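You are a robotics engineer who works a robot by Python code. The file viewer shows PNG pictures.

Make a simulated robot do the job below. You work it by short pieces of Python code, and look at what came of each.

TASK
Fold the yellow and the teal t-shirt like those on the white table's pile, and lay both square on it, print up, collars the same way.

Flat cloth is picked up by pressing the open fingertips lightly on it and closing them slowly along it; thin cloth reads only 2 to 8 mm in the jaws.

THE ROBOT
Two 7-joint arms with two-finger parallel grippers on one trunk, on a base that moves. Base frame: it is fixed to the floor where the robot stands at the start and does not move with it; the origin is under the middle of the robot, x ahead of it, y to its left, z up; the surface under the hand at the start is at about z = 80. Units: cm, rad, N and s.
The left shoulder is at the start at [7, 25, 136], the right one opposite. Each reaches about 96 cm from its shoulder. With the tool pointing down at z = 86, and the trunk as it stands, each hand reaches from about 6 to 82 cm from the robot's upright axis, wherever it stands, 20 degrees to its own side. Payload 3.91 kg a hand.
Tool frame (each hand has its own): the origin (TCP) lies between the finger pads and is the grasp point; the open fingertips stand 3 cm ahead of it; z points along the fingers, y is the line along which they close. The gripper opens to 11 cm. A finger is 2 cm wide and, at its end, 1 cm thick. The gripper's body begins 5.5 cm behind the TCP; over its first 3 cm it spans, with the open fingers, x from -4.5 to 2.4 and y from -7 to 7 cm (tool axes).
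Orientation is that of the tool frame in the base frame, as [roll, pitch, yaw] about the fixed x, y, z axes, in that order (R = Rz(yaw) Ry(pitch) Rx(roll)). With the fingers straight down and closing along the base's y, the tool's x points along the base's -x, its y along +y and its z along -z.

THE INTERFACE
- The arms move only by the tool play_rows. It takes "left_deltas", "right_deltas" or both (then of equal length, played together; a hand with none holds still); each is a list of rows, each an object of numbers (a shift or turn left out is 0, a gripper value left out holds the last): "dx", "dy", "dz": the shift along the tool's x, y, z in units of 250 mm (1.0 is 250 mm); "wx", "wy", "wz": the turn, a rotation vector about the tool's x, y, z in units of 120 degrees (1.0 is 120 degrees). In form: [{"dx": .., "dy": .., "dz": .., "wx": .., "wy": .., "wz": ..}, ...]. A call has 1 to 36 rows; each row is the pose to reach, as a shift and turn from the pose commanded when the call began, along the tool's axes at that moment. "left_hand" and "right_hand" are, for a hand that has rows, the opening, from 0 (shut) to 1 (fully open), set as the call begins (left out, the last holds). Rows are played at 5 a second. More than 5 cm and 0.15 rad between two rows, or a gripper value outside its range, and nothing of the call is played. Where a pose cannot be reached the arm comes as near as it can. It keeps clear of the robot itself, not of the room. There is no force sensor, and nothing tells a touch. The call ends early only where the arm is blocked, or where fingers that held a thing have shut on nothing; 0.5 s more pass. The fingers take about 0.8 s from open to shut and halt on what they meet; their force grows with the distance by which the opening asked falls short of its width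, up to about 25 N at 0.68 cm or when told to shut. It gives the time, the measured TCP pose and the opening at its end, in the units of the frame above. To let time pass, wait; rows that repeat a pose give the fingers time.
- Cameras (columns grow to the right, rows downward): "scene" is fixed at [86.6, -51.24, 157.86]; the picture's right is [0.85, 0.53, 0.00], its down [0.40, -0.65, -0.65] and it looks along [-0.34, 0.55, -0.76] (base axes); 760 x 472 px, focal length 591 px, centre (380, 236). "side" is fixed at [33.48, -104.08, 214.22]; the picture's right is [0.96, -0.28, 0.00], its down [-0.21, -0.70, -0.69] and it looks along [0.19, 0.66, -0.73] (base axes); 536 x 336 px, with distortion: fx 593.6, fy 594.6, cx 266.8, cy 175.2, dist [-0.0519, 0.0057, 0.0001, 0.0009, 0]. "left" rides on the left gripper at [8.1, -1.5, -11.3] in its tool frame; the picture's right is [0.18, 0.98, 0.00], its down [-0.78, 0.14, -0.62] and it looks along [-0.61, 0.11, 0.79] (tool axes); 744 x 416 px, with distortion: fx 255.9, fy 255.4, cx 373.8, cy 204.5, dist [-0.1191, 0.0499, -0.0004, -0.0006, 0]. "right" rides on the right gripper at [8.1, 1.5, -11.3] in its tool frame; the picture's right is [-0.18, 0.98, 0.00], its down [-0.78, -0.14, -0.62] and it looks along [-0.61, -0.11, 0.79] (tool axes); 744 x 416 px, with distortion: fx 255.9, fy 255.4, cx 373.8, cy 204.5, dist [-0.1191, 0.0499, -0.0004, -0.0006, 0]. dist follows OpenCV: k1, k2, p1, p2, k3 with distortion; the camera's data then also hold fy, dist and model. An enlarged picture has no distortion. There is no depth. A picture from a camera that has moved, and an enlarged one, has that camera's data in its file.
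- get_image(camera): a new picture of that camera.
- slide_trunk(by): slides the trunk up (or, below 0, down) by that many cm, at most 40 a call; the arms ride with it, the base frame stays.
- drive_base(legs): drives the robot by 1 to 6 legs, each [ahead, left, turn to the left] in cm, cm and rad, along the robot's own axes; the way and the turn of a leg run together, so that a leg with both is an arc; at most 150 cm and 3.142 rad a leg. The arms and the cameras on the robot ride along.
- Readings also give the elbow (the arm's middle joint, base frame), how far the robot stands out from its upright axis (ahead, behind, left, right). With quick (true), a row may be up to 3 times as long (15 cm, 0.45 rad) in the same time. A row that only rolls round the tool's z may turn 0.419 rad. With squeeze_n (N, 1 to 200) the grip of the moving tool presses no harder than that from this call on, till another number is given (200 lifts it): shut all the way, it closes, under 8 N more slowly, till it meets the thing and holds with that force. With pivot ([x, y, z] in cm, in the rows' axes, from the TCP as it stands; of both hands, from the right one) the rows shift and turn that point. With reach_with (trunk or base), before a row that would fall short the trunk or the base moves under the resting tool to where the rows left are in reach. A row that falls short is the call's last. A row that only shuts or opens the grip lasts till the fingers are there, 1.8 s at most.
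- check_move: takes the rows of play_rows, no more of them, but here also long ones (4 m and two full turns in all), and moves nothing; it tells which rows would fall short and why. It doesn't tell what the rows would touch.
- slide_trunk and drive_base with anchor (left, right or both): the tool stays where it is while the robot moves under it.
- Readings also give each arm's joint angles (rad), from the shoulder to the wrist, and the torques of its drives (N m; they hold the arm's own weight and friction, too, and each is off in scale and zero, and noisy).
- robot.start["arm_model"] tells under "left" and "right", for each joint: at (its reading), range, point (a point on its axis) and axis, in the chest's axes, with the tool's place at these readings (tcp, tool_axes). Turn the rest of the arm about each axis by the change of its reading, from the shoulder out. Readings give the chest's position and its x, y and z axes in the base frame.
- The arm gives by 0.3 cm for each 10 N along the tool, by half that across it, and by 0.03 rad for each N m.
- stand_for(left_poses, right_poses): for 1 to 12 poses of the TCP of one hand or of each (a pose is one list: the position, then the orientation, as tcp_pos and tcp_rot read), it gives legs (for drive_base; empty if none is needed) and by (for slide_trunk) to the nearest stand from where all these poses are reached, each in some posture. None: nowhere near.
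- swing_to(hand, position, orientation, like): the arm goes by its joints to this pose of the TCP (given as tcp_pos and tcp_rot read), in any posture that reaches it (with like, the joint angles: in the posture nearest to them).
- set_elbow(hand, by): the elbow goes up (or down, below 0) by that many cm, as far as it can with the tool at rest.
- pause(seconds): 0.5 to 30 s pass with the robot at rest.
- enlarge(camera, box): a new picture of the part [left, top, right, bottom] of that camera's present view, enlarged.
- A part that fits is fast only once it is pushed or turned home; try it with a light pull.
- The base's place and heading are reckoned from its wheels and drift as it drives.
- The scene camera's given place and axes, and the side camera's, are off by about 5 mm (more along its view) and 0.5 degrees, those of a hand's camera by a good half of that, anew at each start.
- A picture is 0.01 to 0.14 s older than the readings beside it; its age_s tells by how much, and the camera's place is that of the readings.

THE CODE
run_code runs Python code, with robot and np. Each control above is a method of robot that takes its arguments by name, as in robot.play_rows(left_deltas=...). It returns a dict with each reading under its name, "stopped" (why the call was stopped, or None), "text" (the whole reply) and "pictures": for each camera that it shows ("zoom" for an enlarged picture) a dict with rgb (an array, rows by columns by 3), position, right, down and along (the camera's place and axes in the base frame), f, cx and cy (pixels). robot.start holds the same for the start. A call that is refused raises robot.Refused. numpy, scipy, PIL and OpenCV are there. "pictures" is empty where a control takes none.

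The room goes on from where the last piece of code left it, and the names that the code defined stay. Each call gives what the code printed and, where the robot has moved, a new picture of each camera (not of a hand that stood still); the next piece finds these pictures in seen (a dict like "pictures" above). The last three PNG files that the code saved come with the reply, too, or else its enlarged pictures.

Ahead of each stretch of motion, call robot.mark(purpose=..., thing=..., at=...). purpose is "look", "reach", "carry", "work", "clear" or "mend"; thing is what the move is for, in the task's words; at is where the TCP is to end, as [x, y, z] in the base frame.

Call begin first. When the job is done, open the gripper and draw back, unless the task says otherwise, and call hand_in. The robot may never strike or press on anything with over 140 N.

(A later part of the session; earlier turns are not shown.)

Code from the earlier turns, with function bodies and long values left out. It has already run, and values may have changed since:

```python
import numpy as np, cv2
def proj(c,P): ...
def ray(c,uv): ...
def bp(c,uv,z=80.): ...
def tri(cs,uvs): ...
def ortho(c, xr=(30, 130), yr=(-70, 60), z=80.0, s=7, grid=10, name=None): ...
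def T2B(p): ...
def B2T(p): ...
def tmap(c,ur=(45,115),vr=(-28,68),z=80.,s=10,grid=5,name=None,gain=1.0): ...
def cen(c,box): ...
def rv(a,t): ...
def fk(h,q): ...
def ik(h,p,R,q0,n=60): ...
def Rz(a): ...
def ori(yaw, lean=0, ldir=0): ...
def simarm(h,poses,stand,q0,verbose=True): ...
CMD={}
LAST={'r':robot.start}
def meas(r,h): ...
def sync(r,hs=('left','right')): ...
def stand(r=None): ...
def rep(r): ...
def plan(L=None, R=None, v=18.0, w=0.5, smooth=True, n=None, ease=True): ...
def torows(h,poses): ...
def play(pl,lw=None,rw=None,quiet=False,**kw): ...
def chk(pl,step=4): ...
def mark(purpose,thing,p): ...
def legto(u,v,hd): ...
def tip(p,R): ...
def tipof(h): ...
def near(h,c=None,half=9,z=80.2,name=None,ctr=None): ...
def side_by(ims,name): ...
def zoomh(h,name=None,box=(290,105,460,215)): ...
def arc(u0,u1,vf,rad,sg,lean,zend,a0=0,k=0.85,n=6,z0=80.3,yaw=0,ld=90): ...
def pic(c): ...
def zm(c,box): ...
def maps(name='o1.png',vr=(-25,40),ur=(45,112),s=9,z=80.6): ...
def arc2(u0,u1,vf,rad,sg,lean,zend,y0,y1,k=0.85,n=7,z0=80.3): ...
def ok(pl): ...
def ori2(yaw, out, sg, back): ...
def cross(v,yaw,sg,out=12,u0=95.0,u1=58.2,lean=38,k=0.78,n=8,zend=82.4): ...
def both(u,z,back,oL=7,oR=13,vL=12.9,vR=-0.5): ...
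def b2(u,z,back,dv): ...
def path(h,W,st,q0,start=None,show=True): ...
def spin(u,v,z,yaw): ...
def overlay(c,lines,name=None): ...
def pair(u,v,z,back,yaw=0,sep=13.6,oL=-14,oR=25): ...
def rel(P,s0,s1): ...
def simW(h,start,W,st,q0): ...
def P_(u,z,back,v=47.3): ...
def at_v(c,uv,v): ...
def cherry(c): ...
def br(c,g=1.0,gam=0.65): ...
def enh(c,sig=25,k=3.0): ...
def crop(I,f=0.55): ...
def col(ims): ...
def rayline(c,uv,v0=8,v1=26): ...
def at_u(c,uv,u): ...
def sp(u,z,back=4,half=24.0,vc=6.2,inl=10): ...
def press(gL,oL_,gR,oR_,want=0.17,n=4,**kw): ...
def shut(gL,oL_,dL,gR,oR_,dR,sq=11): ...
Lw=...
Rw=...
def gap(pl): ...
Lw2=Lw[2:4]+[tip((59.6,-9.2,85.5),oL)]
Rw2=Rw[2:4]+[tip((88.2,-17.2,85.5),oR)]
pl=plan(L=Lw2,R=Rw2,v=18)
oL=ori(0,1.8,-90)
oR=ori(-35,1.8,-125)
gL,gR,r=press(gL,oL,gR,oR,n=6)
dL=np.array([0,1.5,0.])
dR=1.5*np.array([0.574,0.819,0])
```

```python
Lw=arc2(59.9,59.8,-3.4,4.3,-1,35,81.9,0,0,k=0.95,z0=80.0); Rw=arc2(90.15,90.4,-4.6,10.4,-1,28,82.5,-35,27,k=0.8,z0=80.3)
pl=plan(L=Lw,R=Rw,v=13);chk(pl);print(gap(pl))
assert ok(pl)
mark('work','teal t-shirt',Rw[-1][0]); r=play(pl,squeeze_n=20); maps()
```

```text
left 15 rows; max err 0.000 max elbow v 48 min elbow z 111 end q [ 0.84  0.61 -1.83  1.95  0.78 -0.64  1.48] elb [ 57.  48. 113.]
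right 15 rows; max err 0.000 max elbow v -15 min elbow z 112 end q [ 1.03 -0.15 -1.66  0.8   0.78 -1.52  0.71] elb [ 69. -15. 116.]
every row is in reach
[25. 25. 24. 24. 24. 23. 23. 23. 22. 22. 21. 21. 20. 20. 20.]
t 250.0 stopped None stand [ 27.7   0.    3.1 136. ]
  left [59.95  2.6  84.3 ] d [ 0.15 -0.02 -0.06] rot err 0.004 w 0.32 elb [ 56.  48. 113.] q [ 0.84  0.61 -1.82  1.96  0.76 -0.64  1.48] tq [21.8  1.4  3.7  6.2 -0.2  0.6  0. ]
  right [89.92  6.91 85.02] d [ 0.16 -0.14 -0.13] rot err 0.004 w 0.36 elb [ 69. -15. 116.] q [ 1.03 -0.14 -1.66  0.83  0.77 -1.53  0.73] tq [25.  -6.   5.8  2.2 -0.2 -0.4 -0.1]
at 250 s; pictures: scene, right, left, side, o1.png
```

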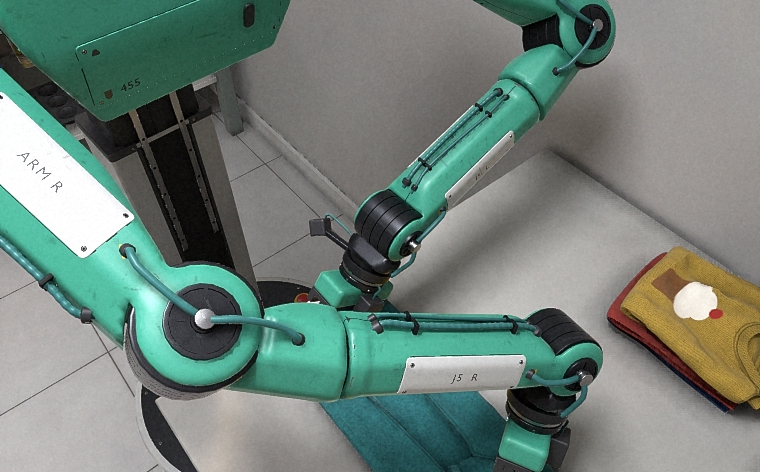

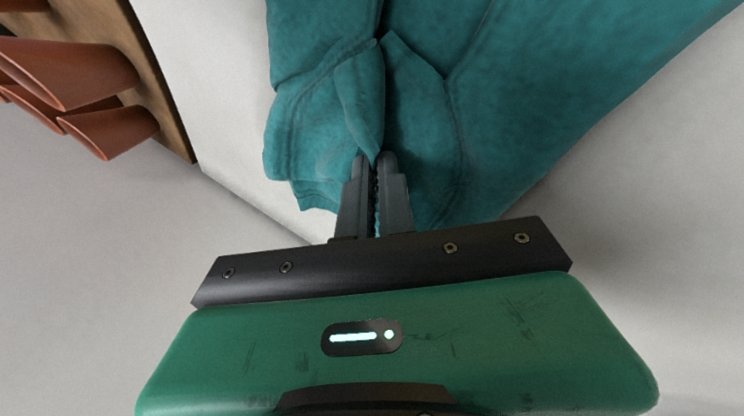

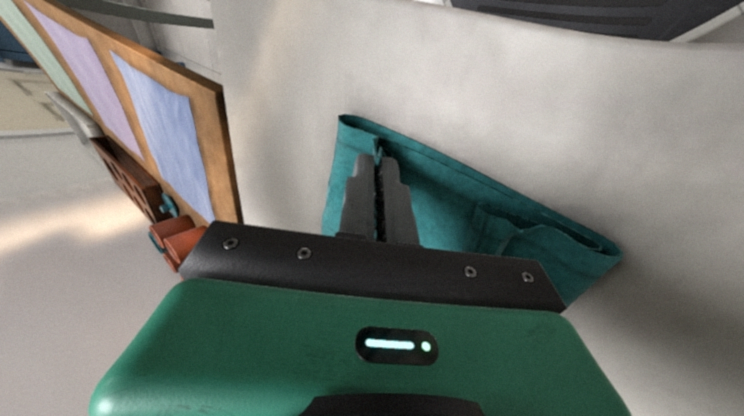

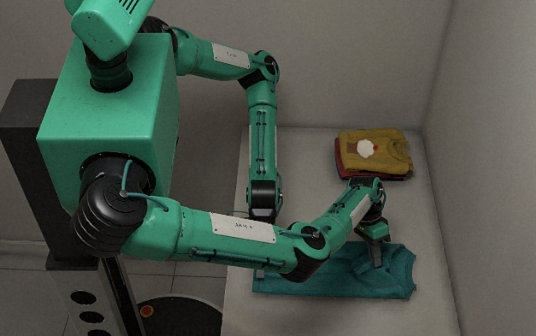

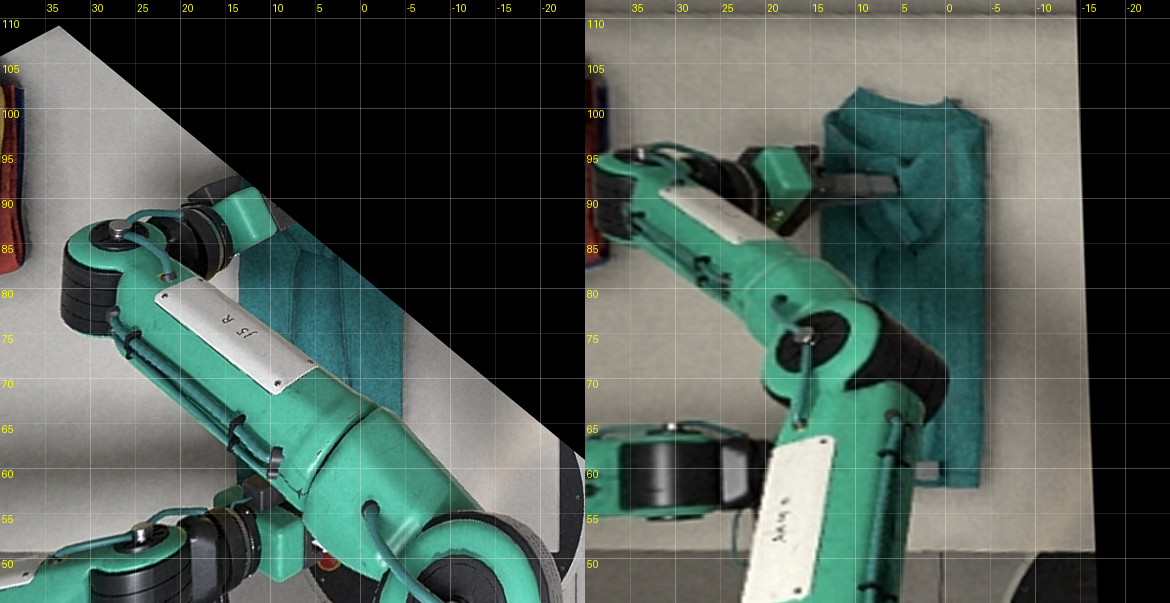

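```python
r=LAST['r'];rep(r);print(tipof('left'),tipof('right'))
maps()
```

```text
t 250.0 stopped None stand [ 27.7   0.    3.1 136. ]
  left [59.95  2.6  84.3 ] d [ 0.15 -0.02 -0.06] rot err 0.004 w 0.32 elb [ 56.  48. 113.] q [ 0.84  0.61 -1.82  1.96  0.76 -0.64  1.48] tq [21.8  1.4  3.7  6.2 -0.2  0.6  0. ]
  right [89.92  6.91 85.02] d [ 0.16 -0.14 -0.13] rot err 0.004 w 0.36 elb [ 69. -15. 116.] q [ 1.03 -0.14 -1.66  0.83  0.77 -1.53  0.73] tq [25.  -6.   5.8  2.2 -0.2 -0.4 -0.1]
[59.8  0.9 81.9] [90.4  5.8 82.5]
at 250 s; pictures: o1.png
```

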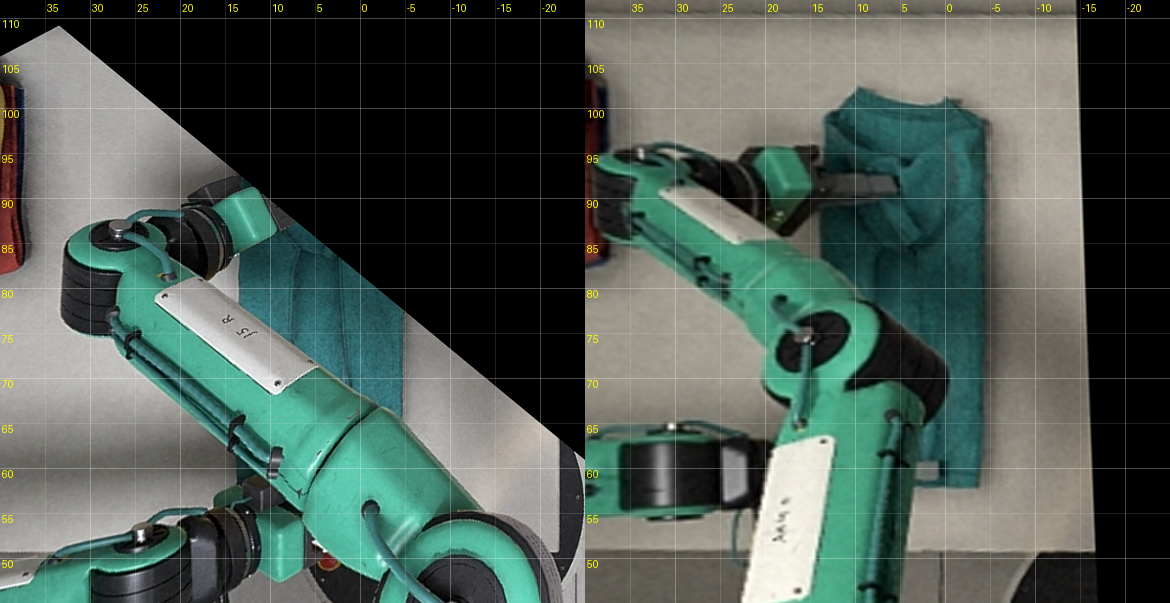

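```python
Lw=[tip((59.8,3.9,82.3),ori(0,35,90)),tip((61.5,7.5,87),ori(-5,24,90))]
Rw=[tip((89.1,8.5,82.9),ori(27,28,117)),tip((88.5,9.0,87.5),ori(32,18,117))]
pl=plan(L=Lw,R=Rw,v=10)
pl={h:[CMD[h]]+x for h,x in pl.items()}
chk(pl);assert ok(pl)
mark('clear','teal t-shirt',Rw[1][0]); r=play(pl,lw=2.0,rw=2.0); maps()
```

```text
left 8 rows; max err 0.000 max elbow v 51 min elbow z 113 end q [ 1.02  0.7  -1.87  2.1   0.88 -0.86  1.42] elb [ 58.  51. 119.]
right 8 rows; max err 0.000 max elbow v -13 min elbow z 116 end q [ 1.07 -0.08 -1.56  1.01  0.88 -1.56  0.65] elb [ 70. -18. 117.]
every row is in reach
t 253.1 stopped None stand [ 27.7   0.    3.1 136. ]
  left [61.61  8.75 89.68] d [ 0.11  0.03 -0.06] rot err 0.008 w 2.01 elb [ 58.  51. 119.] q [ 1.02  0.71 -1.87  2.12  0.87 -0.86  1.43] tq [23.1  2.4  4.2  5.9 -0.   0.5 -0. ]
  right [88.24  9.81 90.23] d [ 0.16 -0.02 -0.12] rot err 0.003 w 1.98 elb [ 70. -18. 117.] q [ 1.08 -0.07 -1.56  1.03  0.89 -1.57  0.66] tq [25.5 -5.   7.   2.8 -0.2 -0.3  0. ]
at 253 s; pictures: scene, right, left, side, o1.png
```

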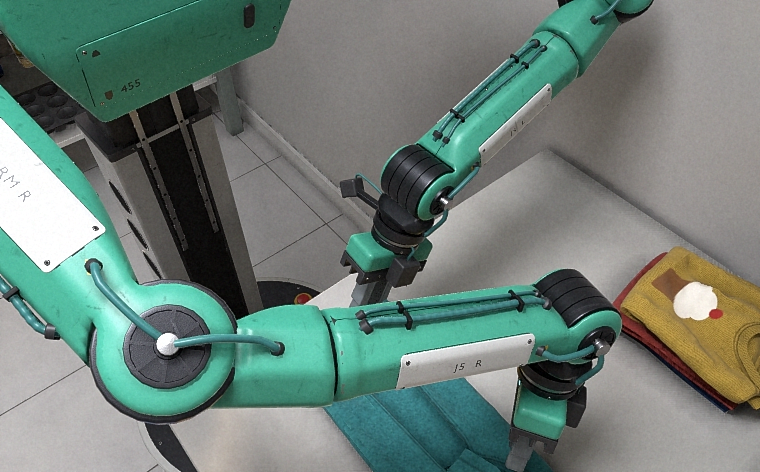

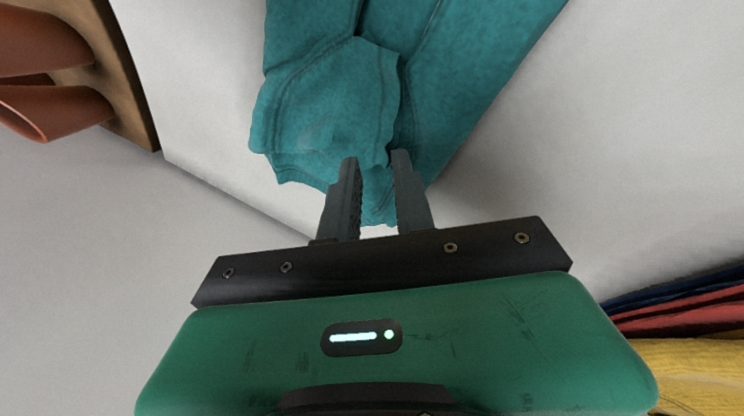

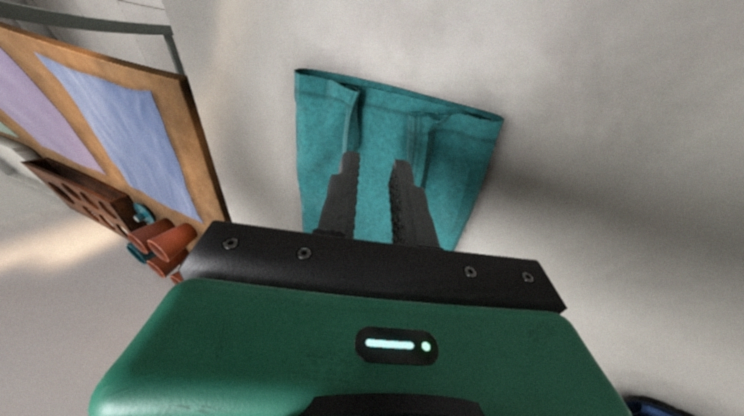

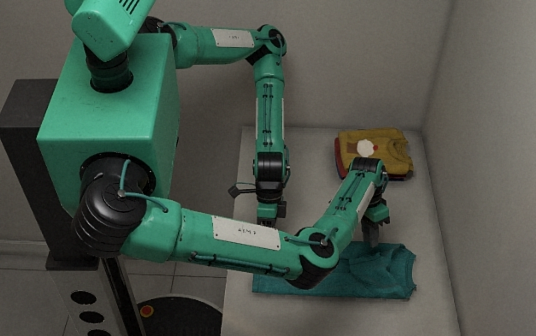

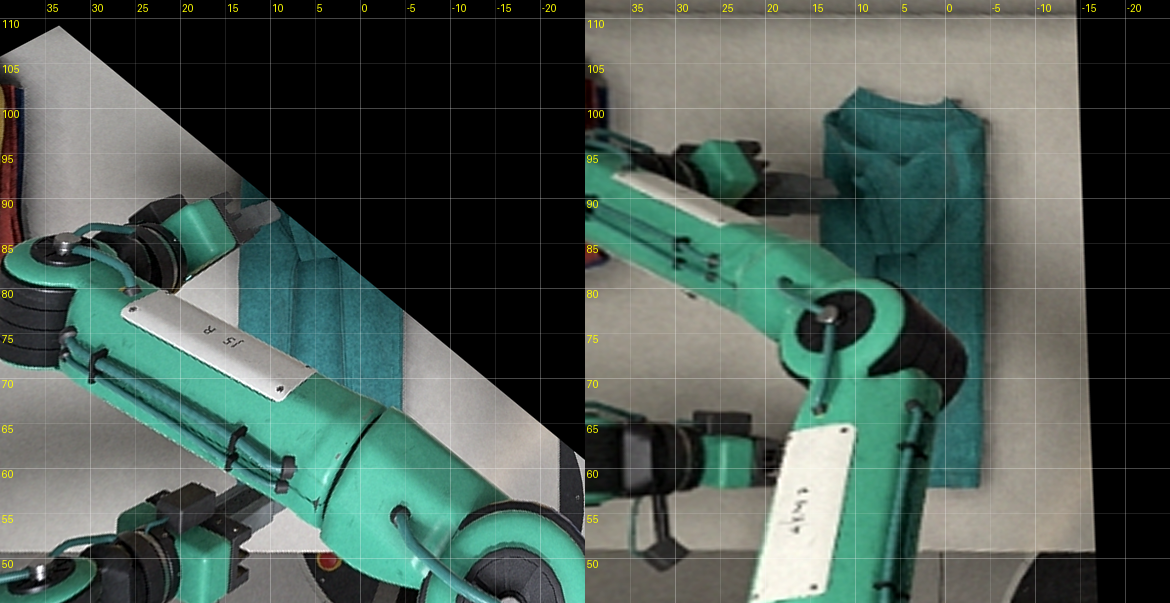

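```python
def tb(u,z,back,dv=0,oL=8,oR=12,du=0):return tip((u+du,12.1+dv,z),ori2(-90,oL,1,back)),tip((u-du,-1.3+dv,z+0.3),ori2(90,oR,-1,back))
hL,hR=tb(99.4,85.3,-1.5,du=0.3)
Lw=[tip((74,15,90),ori2(-35,14,1,0)),tip((91,15.5,89),ori2(-75,10,1,0)),hL]
Rw=[tip((91,2,90),ori2(52,-4,-1,0)),tip((96.5,-2.5,89),ori2(78,9,-1,0)),hR]
pl=plan(L=Lw,R=Rw,v=18);chk(pl);print(gap(pl))
# preview of the fold itself
def foldpath(u0,uend,zend=82.9):
    W=[]
    for (u,z,b,dv) in [(u0-0.8,84.5,3,0),(u0-4.5,91.5,9,0.3),(u0-11.5,97.6,16,1.0),(u0-20,100.2,22,1.8),(u0-28,96.5,29,1.5),(uend+4.5,88,35,0.5),(uend,zend,38,0)]:
        W.append(tb(u,z,b,dv))
    return [w[0] for w in W],[w[1] for w in W]
a,b=foldpath(98.3,61.2)
sv=dict(CMD);pl_=plan(L=Lw+[tb(99.5,80,-1.5)[0]]+a,R=Rw+[tb(99.5,80,-1.5)[1]]+b,v=18);chk(pl_);print(gap(pl_))
```

```text
left 18 rows; max err 0.000 max elbow v 53 min elbow z 120 end q [ 1.24  0.12 -1.83  0.67  1.75 -1.09 -1.11] elb [ 70.  30. 123.]
right 18 rows; max err 0.000 max elbow v -18 min elbow z 117 end q [ 1.08  0.16 -1.38  0.78  1.34 -1.2  -0.94] elb [ 71. -27. 118.]
every row is in reach
[18. 18. 18. 19. 20. 22. 22. 21. 21. 21. 21. 20. 20. 19. 18. 16. 15. 14.]
left 35 rows; max err 0.000 max elbow v 53 min elbow z 116 end q [ 1.    0.53 -2.3   2.15 -0.16 -1.39  0.58] elb [ 61.  46. 116.]
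right 35 rows; max err 0.000 max elbow v -18 min elbow z 108 end q [ 0.69  0.49 -1.94  2.09 -0.2  -1.45  0.37] elb [ 59. -40. 108.]
every row is in reach
[18. 18. 18. 19. 20. 22. 22. 21. 21. 21. 21. 20. 20. 19. 17. 15. 14. 14.
 14. 14. 14. 14. 14. 14. 14. 14. 14. 14. 14. 14. 14. 14. 14. 14. 14.]
at 253 s; pictures: scene, side
```

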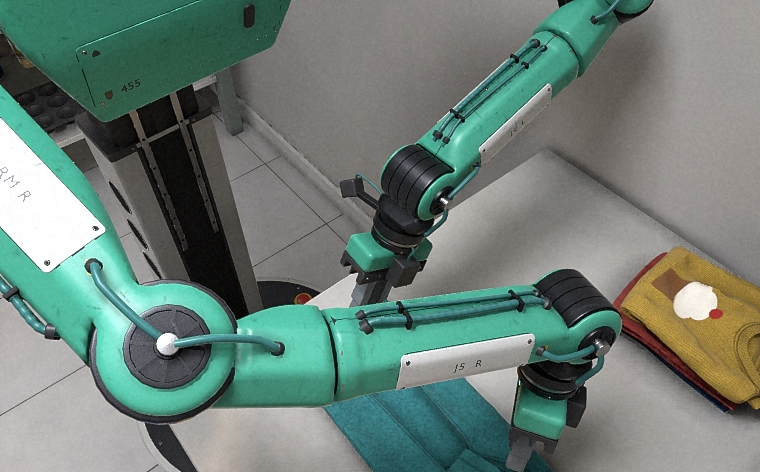

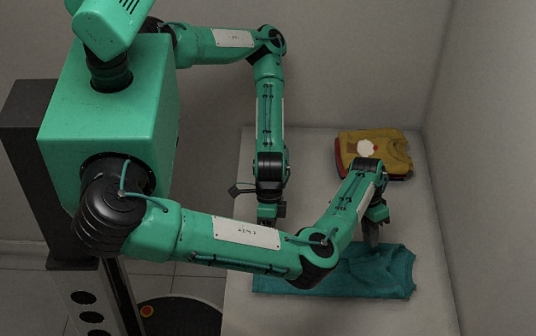

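```python
mark('reach','teal t-shirt',hL[0]); r=play(pl,lw=4.4,rw=4.4)
side_by([near('left',z=80.4,ctr=(98,9)),near('right',z=80.6,ctr=(98,1))],'n.png');maps()
```

```text
t 257.9 stopped None stand [ 2.790e+01 -1.000e-01  3.100e+00  1.358e+02]
  left [99.91 12.42 88.2 ] d [ 0.13 -0.1  -0.07] rot err 0.003 w 4.43 elb [ 70.  31. 123.] q [ 1.25  0.14 -1.8   0.71  1.71 -1.09 -1.08] tq [43.  -1.   3.7  0.1 -0.  -0.1 -0. ]
  right [99.34 -2.05 88.47] d [ 0.16 -0.12 -0.06] rot err 0.004 w 4.37 elb [ 71. -28. 117.] q [ 1.07  0.18 -1.35  0.82  1.31 -1.21 -0.92] tq [29.  -0.6  6.5  3.3  0.2  0.   0. ]
at 258 s; pictures: scene, right, left, side, n.png, o1.png
```

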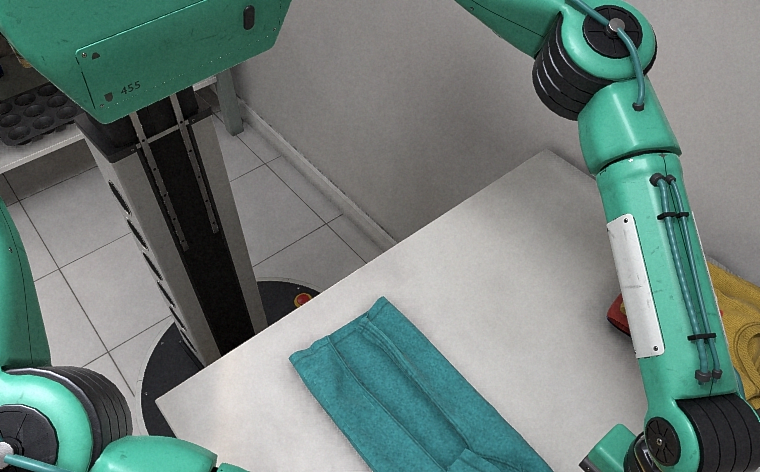

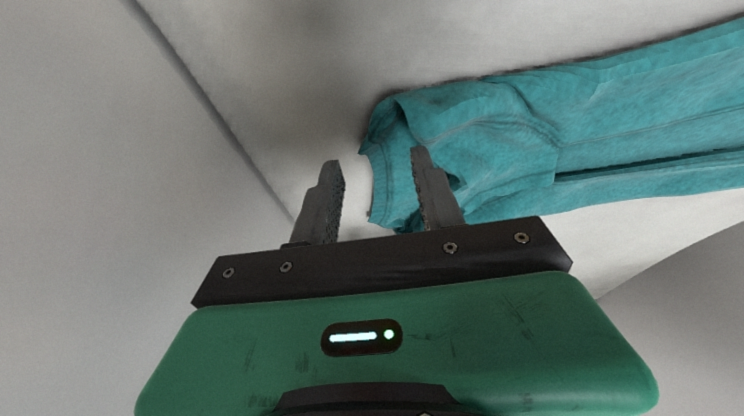

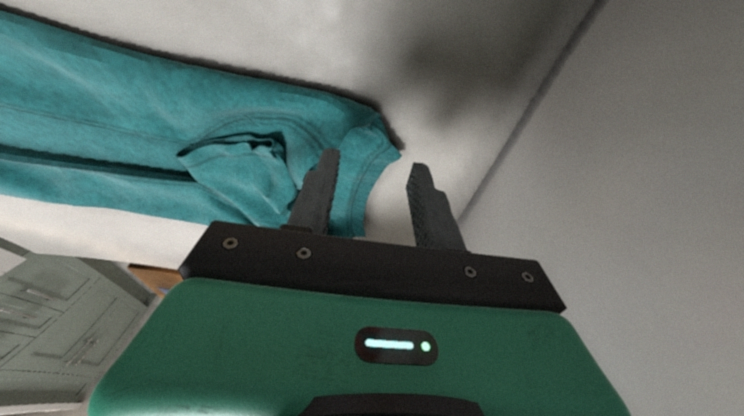

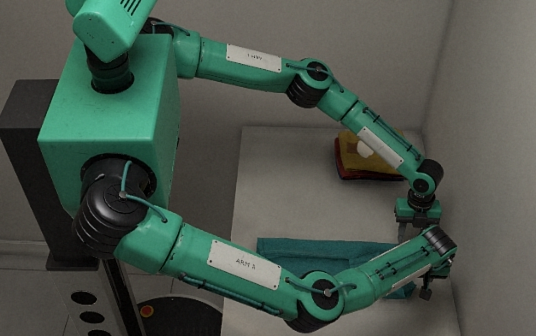

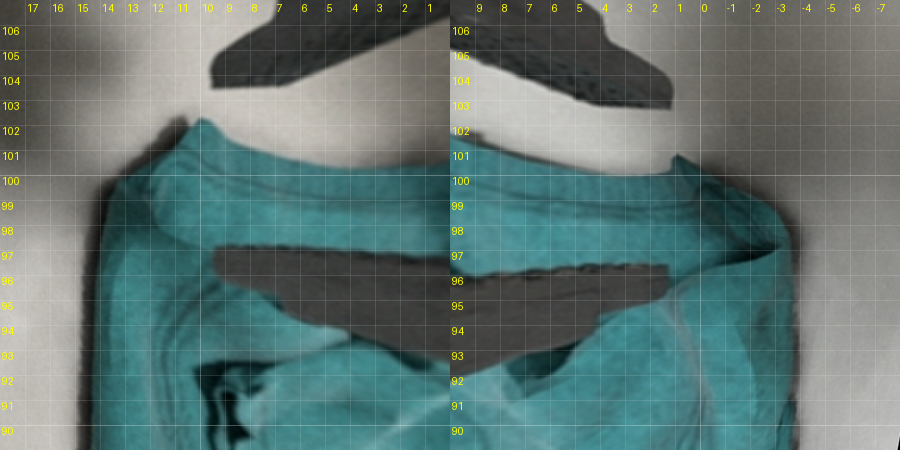

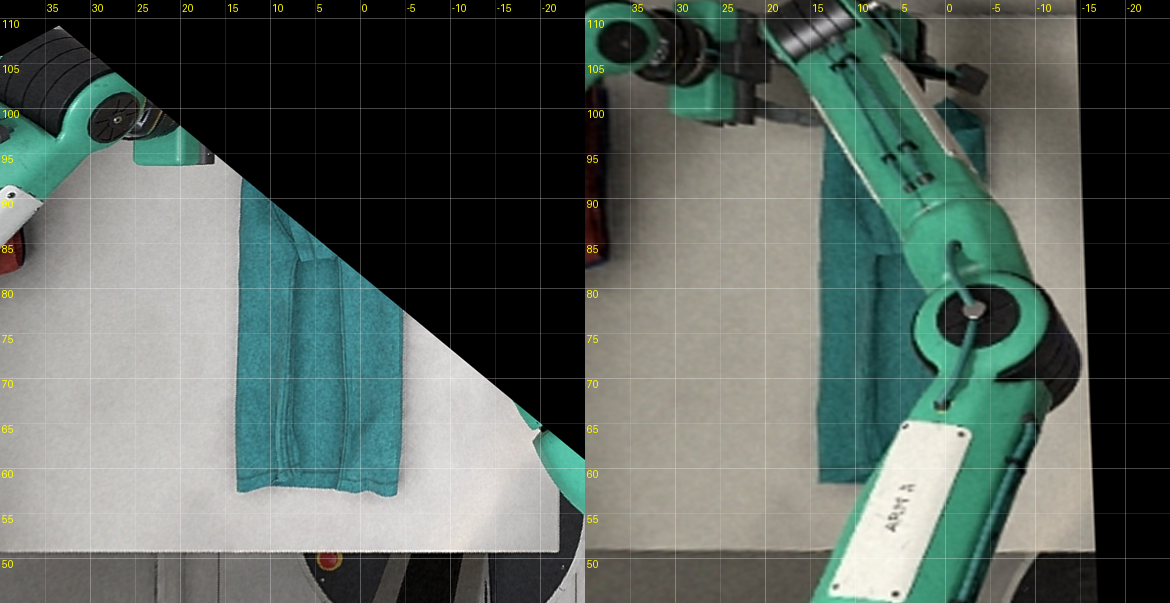

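```python
oL=ori2(-90,8,1,-2.5);oR=ori2(90,12,-1,-2.5)
gL=np.array([99.8,12.0,79.85]);gR=np.array([98.4,-1.0,80.2])
mark('reach','teal t-shirt',tip(gL,oL)[0])
gL,gR,r=press(gL,oL,gR,oR,n=6)
print(gL,gR)
side_by([near('left',z=80.3,ctr=(98,9)),near('right',z=80.6,ctr=(98,1))],'n.png')
```

```text
t 259.5 stopped None stand [ 2.770e+01 -1.000e-01  3.100e+00  1.359e+02]
  left [100.12  12.37  83.07] d [ 0.19 -0.05  0.25] rot err 0.004 w 4.41 elb [ 69.  25. 119.] q [ 1.14 -0.01 -1.75  0.37  1.73 -1.1  -1.28] tq [34.2 -2.8  1.5 -0.3 -0.2 -0.2 -0.1]
  right [98.73 -1.79 83.45] d [ 0.2  -0.17  0.32] rot err 0.004 w 4.33 elb [ 70. -25. 116.] q [ 1.03  0.09 -1.37  0.64  1.34 -1.14 -1.02] tq [22.  -1.4  3.   1.6  0.1 -0.3 -0.1]
left give 0.32
right give 0.38
[99.8        12.         79.92180953] [98.4        -1.         80.33178738]
at 259 s; pictures: scene, right, left, side, n.png
```

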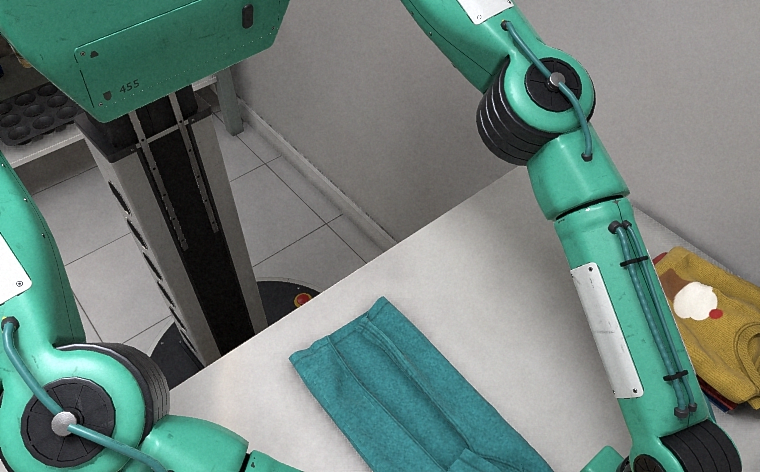

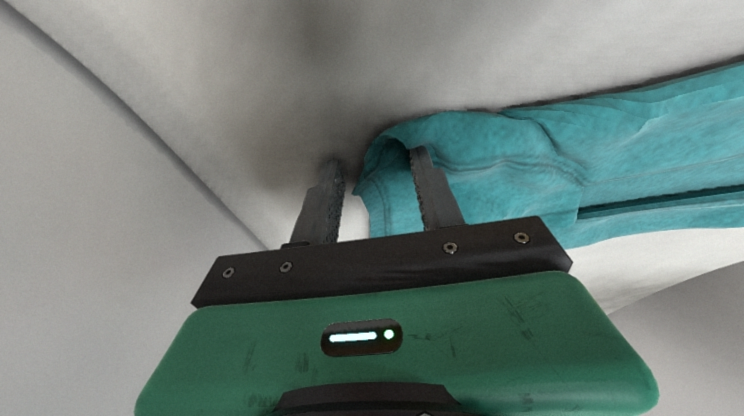

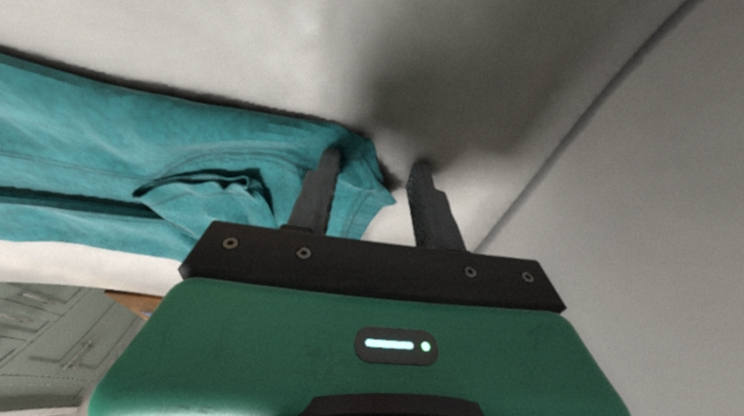

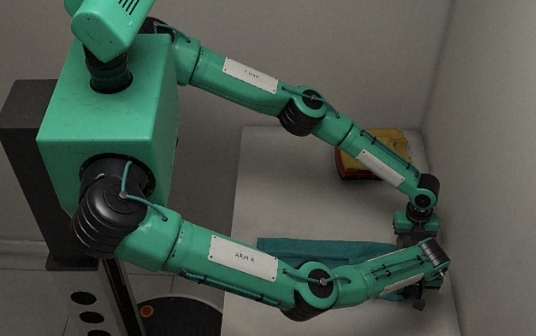

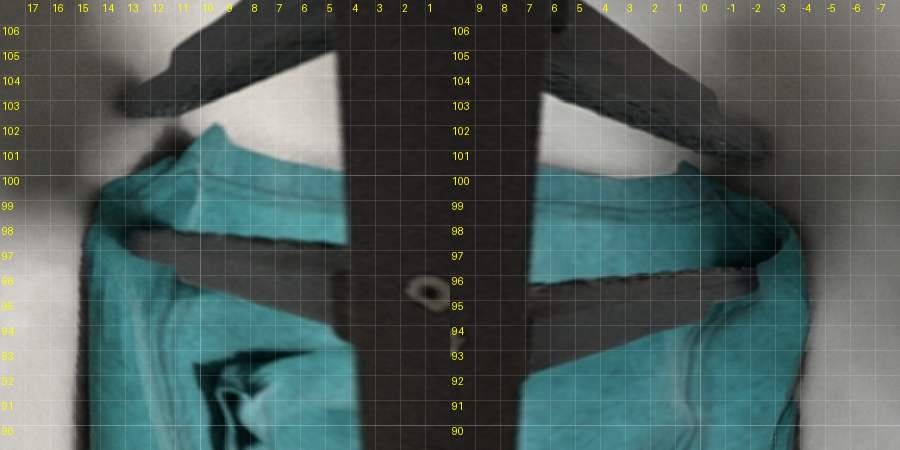

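```python
gL[2]=79.87;gR[2]=80.25
d=np.array([-1.7,0,0])
r=shut(gL,oL,d,gR,oR,d)
side_by([near('left',z=80.3,ctr=(98,9)),near('right',z=80.6,ctr=(98,1))],'n.png')
```

```text
t 261.8 stopped None stand [ 2.770e+01 -1.000e-01  3.100e+00  1.359e+02]
  left [98.37 12.37 83.15] d [ 0.14 -0.05  0.31] rot err 0.006 w 0.29 elb [ 69.  29. 120.] q [ 1.17  0.09 -1.82  0.58  1.74 -1.06 -1.15] tq [35.  -0.2  1.9 -0.3 -0.3  0.2 -0. ]
  right [97.02 -1.73 83.5 ] d [ 0.19 -0.1   0.32] rot err 0.004 w 0.29 elb [ 70. -27. 115.] q [ 1.01  0.14 -1.38  0.76  1.31 -1.15 -0.95] tq [22.8  0.4  3.8  1.1 -0.4  0.  -0.1]
at 262 s; pictures: scene, right, left, side, n.png
```

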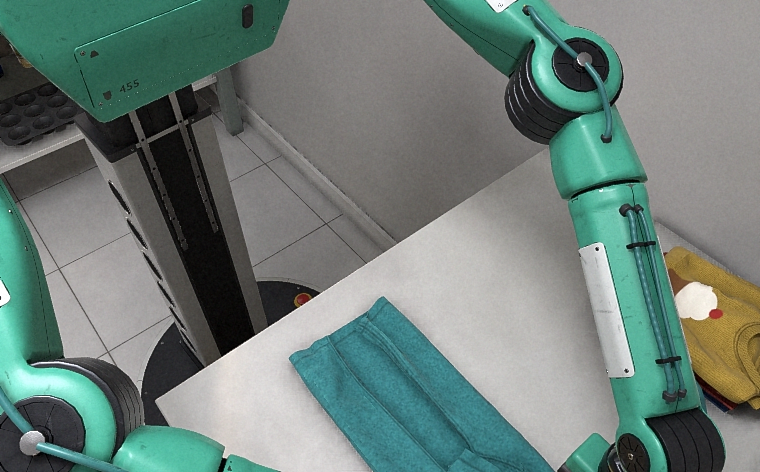

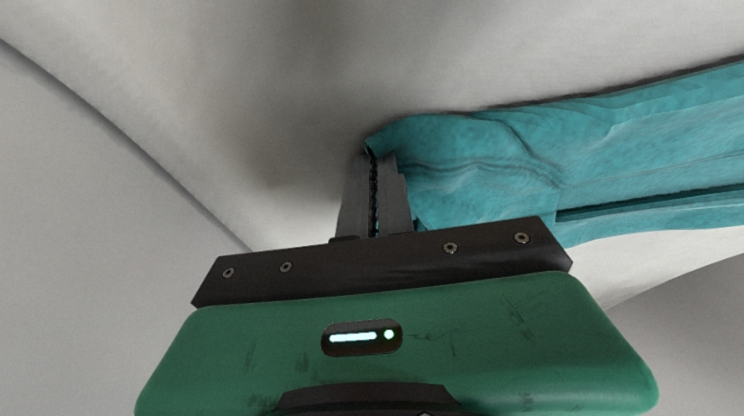

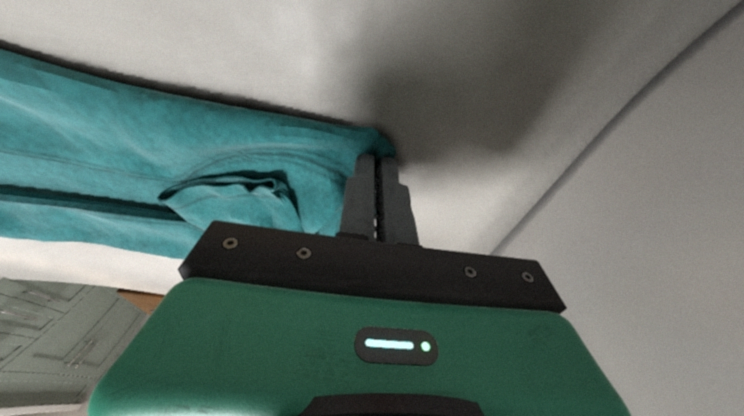

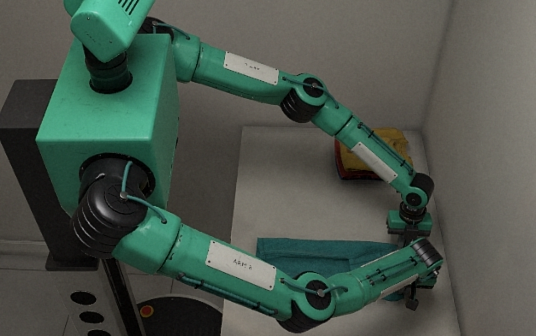

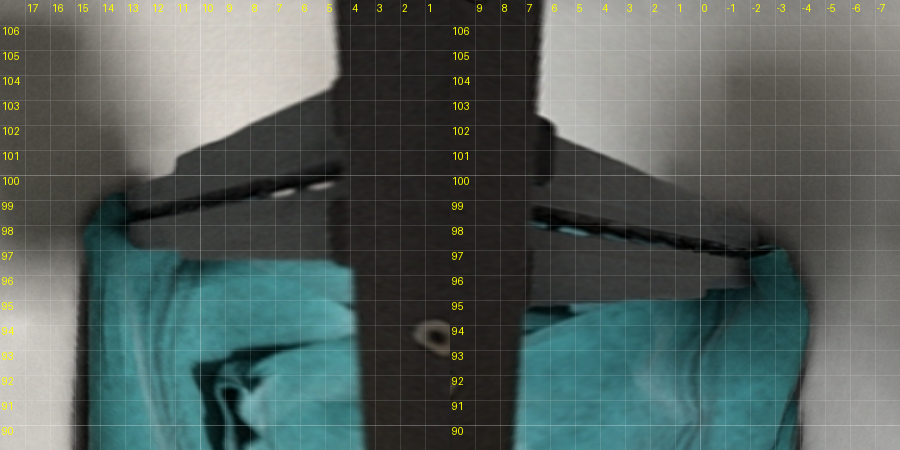

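```python
pathL=[(95.4,85,3,0),(90.8,92,9,0.3),(85.5,97.3,15,0.9),(79.3,99.2,21,1.5),(73,95.8,27,1.6),(67.2,89.4,33,0.9),(63,84.6,37,0.2),(61.3,82.8,38,0)]
pathR=[(94.1,85,3,0),(89.8,91.5,9,0.3),(84.9,96.4,15,0.9),(79.1,98.1,21,1.5),(73,95.0,27,1.6),(67.3,89.1,33,0.9),(63.1,84.5,37,0.2),(61.4,82.8,38,0)]
Lw=[tip((u,12.0+dv,z),ori2(-90,8,1,b)) for u,z,b,dv in pathL]
Rw=[tip((u,-1.0+dv,z+0.3),ori2(90,12,-1,b)) for u,z,b,dv in pathR]
pl=plan(L=Lw,R=Rw,v=17);chk(pl);print(gap(pl));assert ok(pl)
mark('work','teal t-shirt',Lw[-1][0]); r=play(pl,squeeze_n=22); maps(z=81.5)
```

```text
left 19 rows; max err 0.000 max elbow v 50 min elbow z 116 end q [ 0.98  0.55 -2.27  2.15 -0.17 -1.38  0.55] elb [ 60.  46. 116.]
right 19 rows; max err 0.000 max elbow v -27 min elbow z 107 end q [ 0.66  0.49 -1.9   2.08 -0.21 -1.44  0.33] elb [ 58. -41. 107.]
every row is in reach
[14. 14. 14. 14. 14. 14. 14. 14. 14. 14. 14. 14. 14. 14. 14. 14. 14. 14.
 14.]
t 267.5 stopped None stand [ 2.760e+01 -1.000e-01  3.100e+00  1.359e+02]
  left [59.51 12.45 85.11] d [ 0.04  0.03 -0.03] rot err 0.003 w 0.21 elb [ 58.  48. 114.] q [ 0.91  0.6  -2.18  2.15 -0.2  -1.36  0.47] tq [21.3  2.4  2.   6.7 -0.7 -0.3 -0. ]
  right [59.75 -1.63 85.39] d [ 0.15 -0.01 -0.02] rot err 0.007 w 0.27 elb [ 58. -41. 107.] q [ 0.65  0.49 -1.89  2.08 -0.22 -1.46  0.32] tq [12.7  1.7  4.6  7.6 -0.5 -0.1 -0.1]
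at 268 s; pictures: scene, right, left, side, o1.png
```

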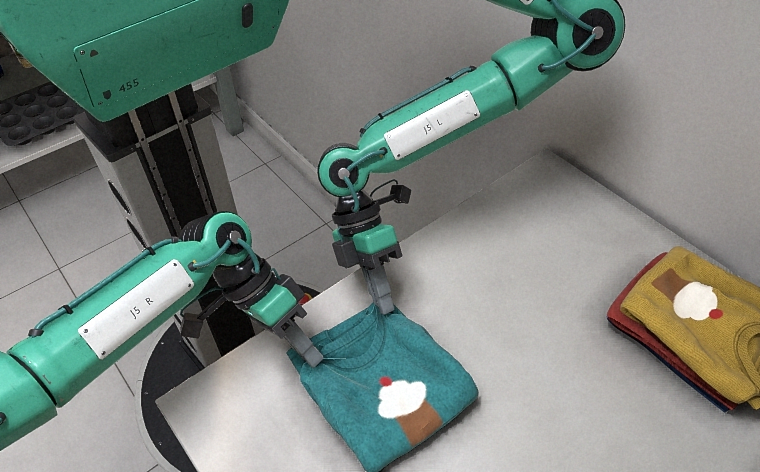

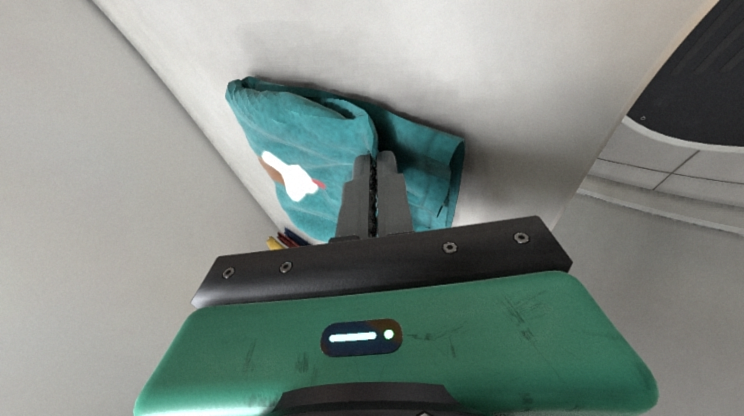

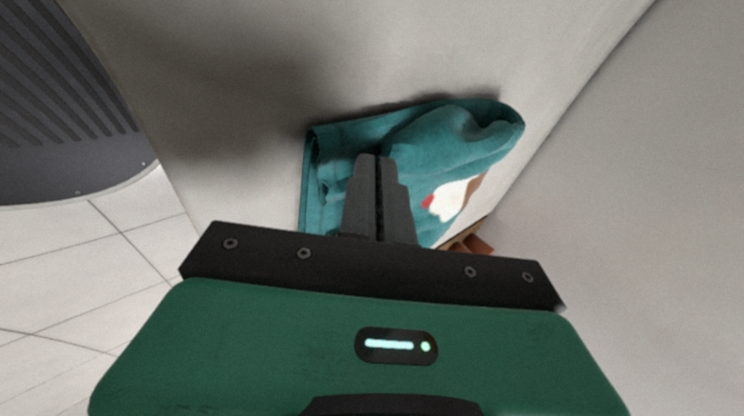

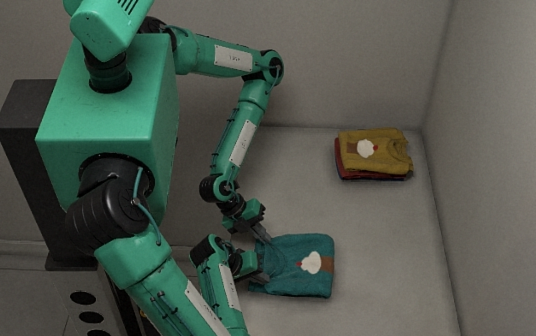

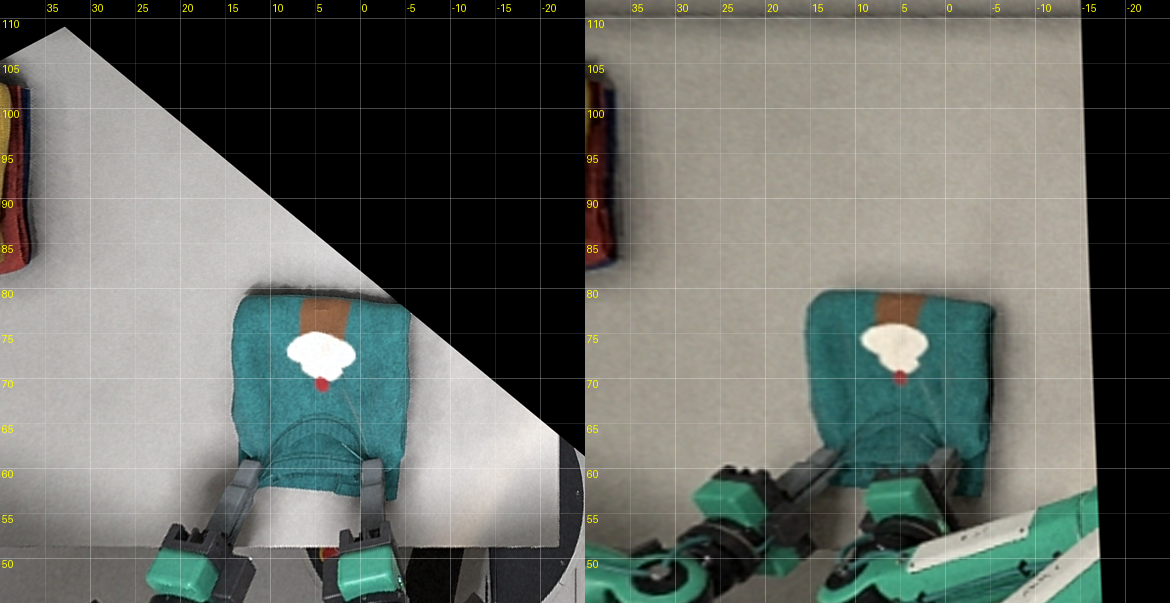

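```python
z1=robot.enlarge(camera='scene',box=[270,280,500,472])['pictures']['zoom']
z2=robot.enlarge(camera='side',box=[235,215,350,310])['pictures']['zoom']
from PIL import Image
Image.fromarray(z1['rgb']).save('z1.png');Image.fromarray(np.clip(z2['rgb']*1.6,0,255).astype('uint8')).save('z2.png')
```

```text
at 271 s; pictures: z1.png, z2.png
```

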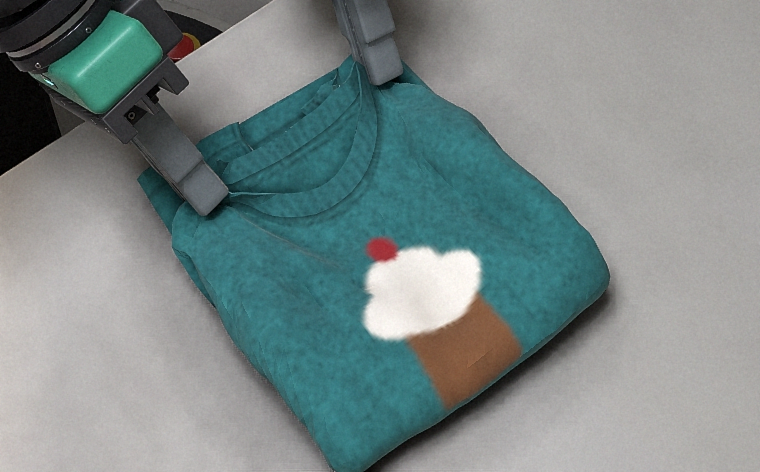

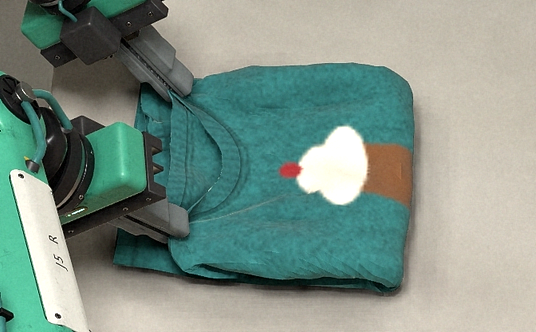

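```python
Lw=[tip((58.5,12.1,83.1),ori2(-90,8,1,40)),tip((56.5,13.5,86.5),ori2(-90,0,1,44))]
Rw=[tip((58.5,-1.1,83.4),ori2(90,12,-1,40)),tip((56.5,-1.5,88.0),ori2(90,12,-1,33))]
pl=plan(L=Lw,R=Rw,v=9)
pl={h:[CMD[h]]+x for h,x in pl.items()}
chk(pl);print(gap(pl));assert ok(pl)
mark('clear','teal t-shirt',Lw[1][0]); r=play(pl,lw=2.0,rw=2.0); maps(z=81.5)
```

```text
left 8 rows; max err 0.000 max elbow v 48 min elbow z 111 end q [ 0.8   0.56 -2.2   2.26 -0.31 -1.73  0.45] elb [ 56.  46. 111.]
right 8 rows; max err 0.000 max elbow v -40 min elbow z 106 end q [ 0.63  0.5  -1.87  2.26 -0.14 -1.59  0.29] elb [ 57. -41. 107.]
every row is in reach
[14. 14. 14. 14. 15. 15. 16. 16.]
t 273.6 stopped None stand [ 2.750e+01 -1.000e-01  3.100e+00  1.359e+02]
  left [54.43 13.54 88.7 ] d [0.02 0.04 0.04] rot err 0.007 w 2.01 elb [ 54.  47. 110.] q [ 0.75  0.59 -2.15  2.27 -0.35 -1.71  0.39] tq [15.6  2.1  0.8  8.1 -0.8 -0.3  0. ]
  right [55.01 -2.06 90.4 ] d [ 0.11  0.06 -0.06] rot err 0.004 w 1.96 elb [ 57. -41. 106.] q [ 0.63  0.49 -1.87  2.26 -0.15 -1.61  0.29] tq [10.9  0.8  4.1  7.6 -0.6  0.   0. ]
at 274 s; pictures: scene, right, left, side, o1.png
```

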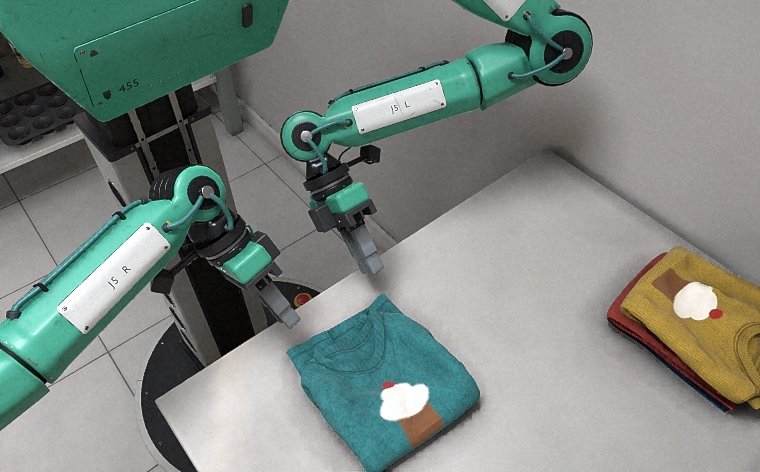

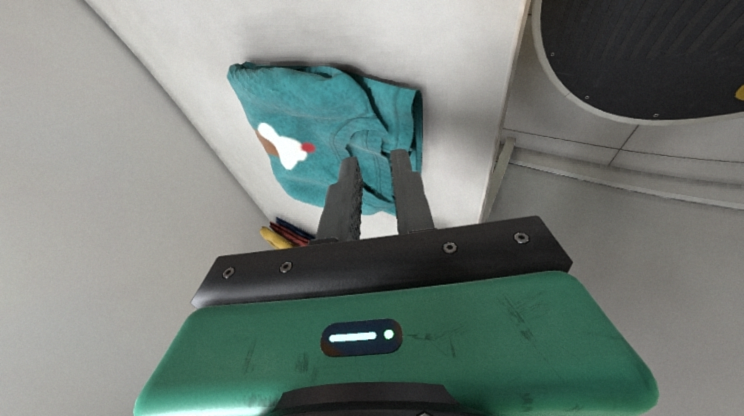

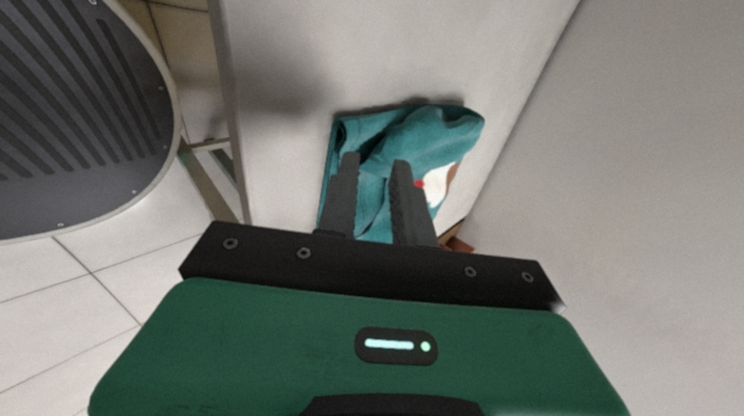

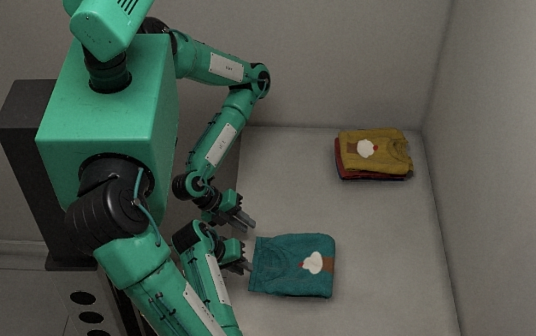

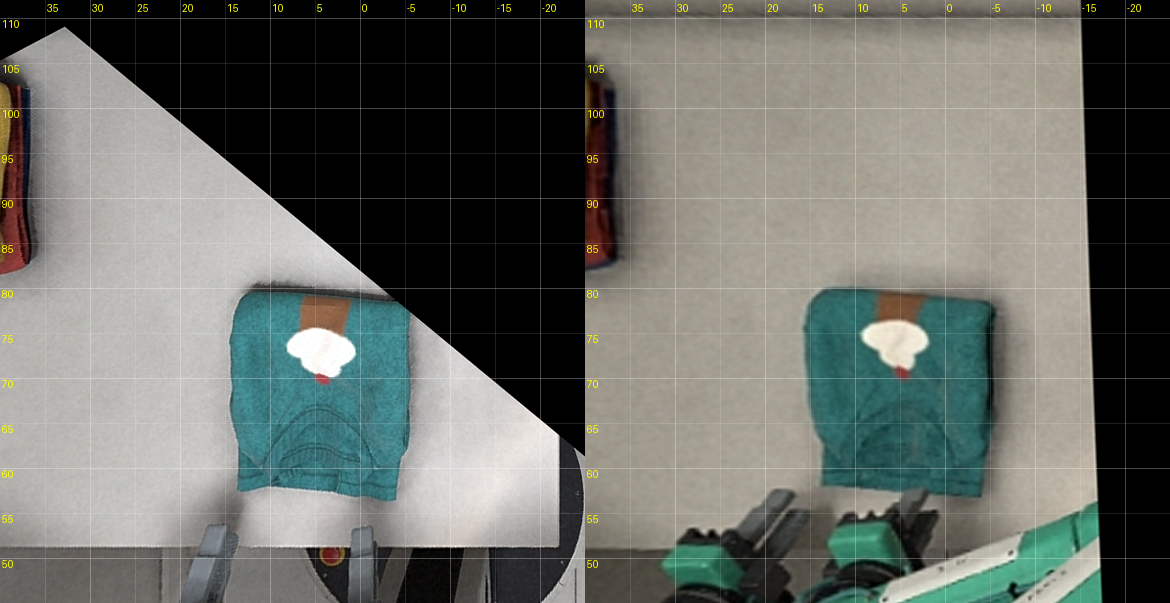

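```python
z1=zm('scene',[270,280,500,472]);z2=zm('side',[235,215,350,310])
Image.fromarray(z1['rgb']).save('z1.png');Image.fromarray(np.clip(z2['rgb']*1.6,0,255).astype('uint8')).save('z2.png')
z3=zm('side',[320,115,435,195]);Image.fromarray(np.clip(z3['rgb']*1.6,0,255).astype('uint8')).save('z3.png')
```

```text
at 274 s; pictures: z1.png, z2.png, z3.png
```

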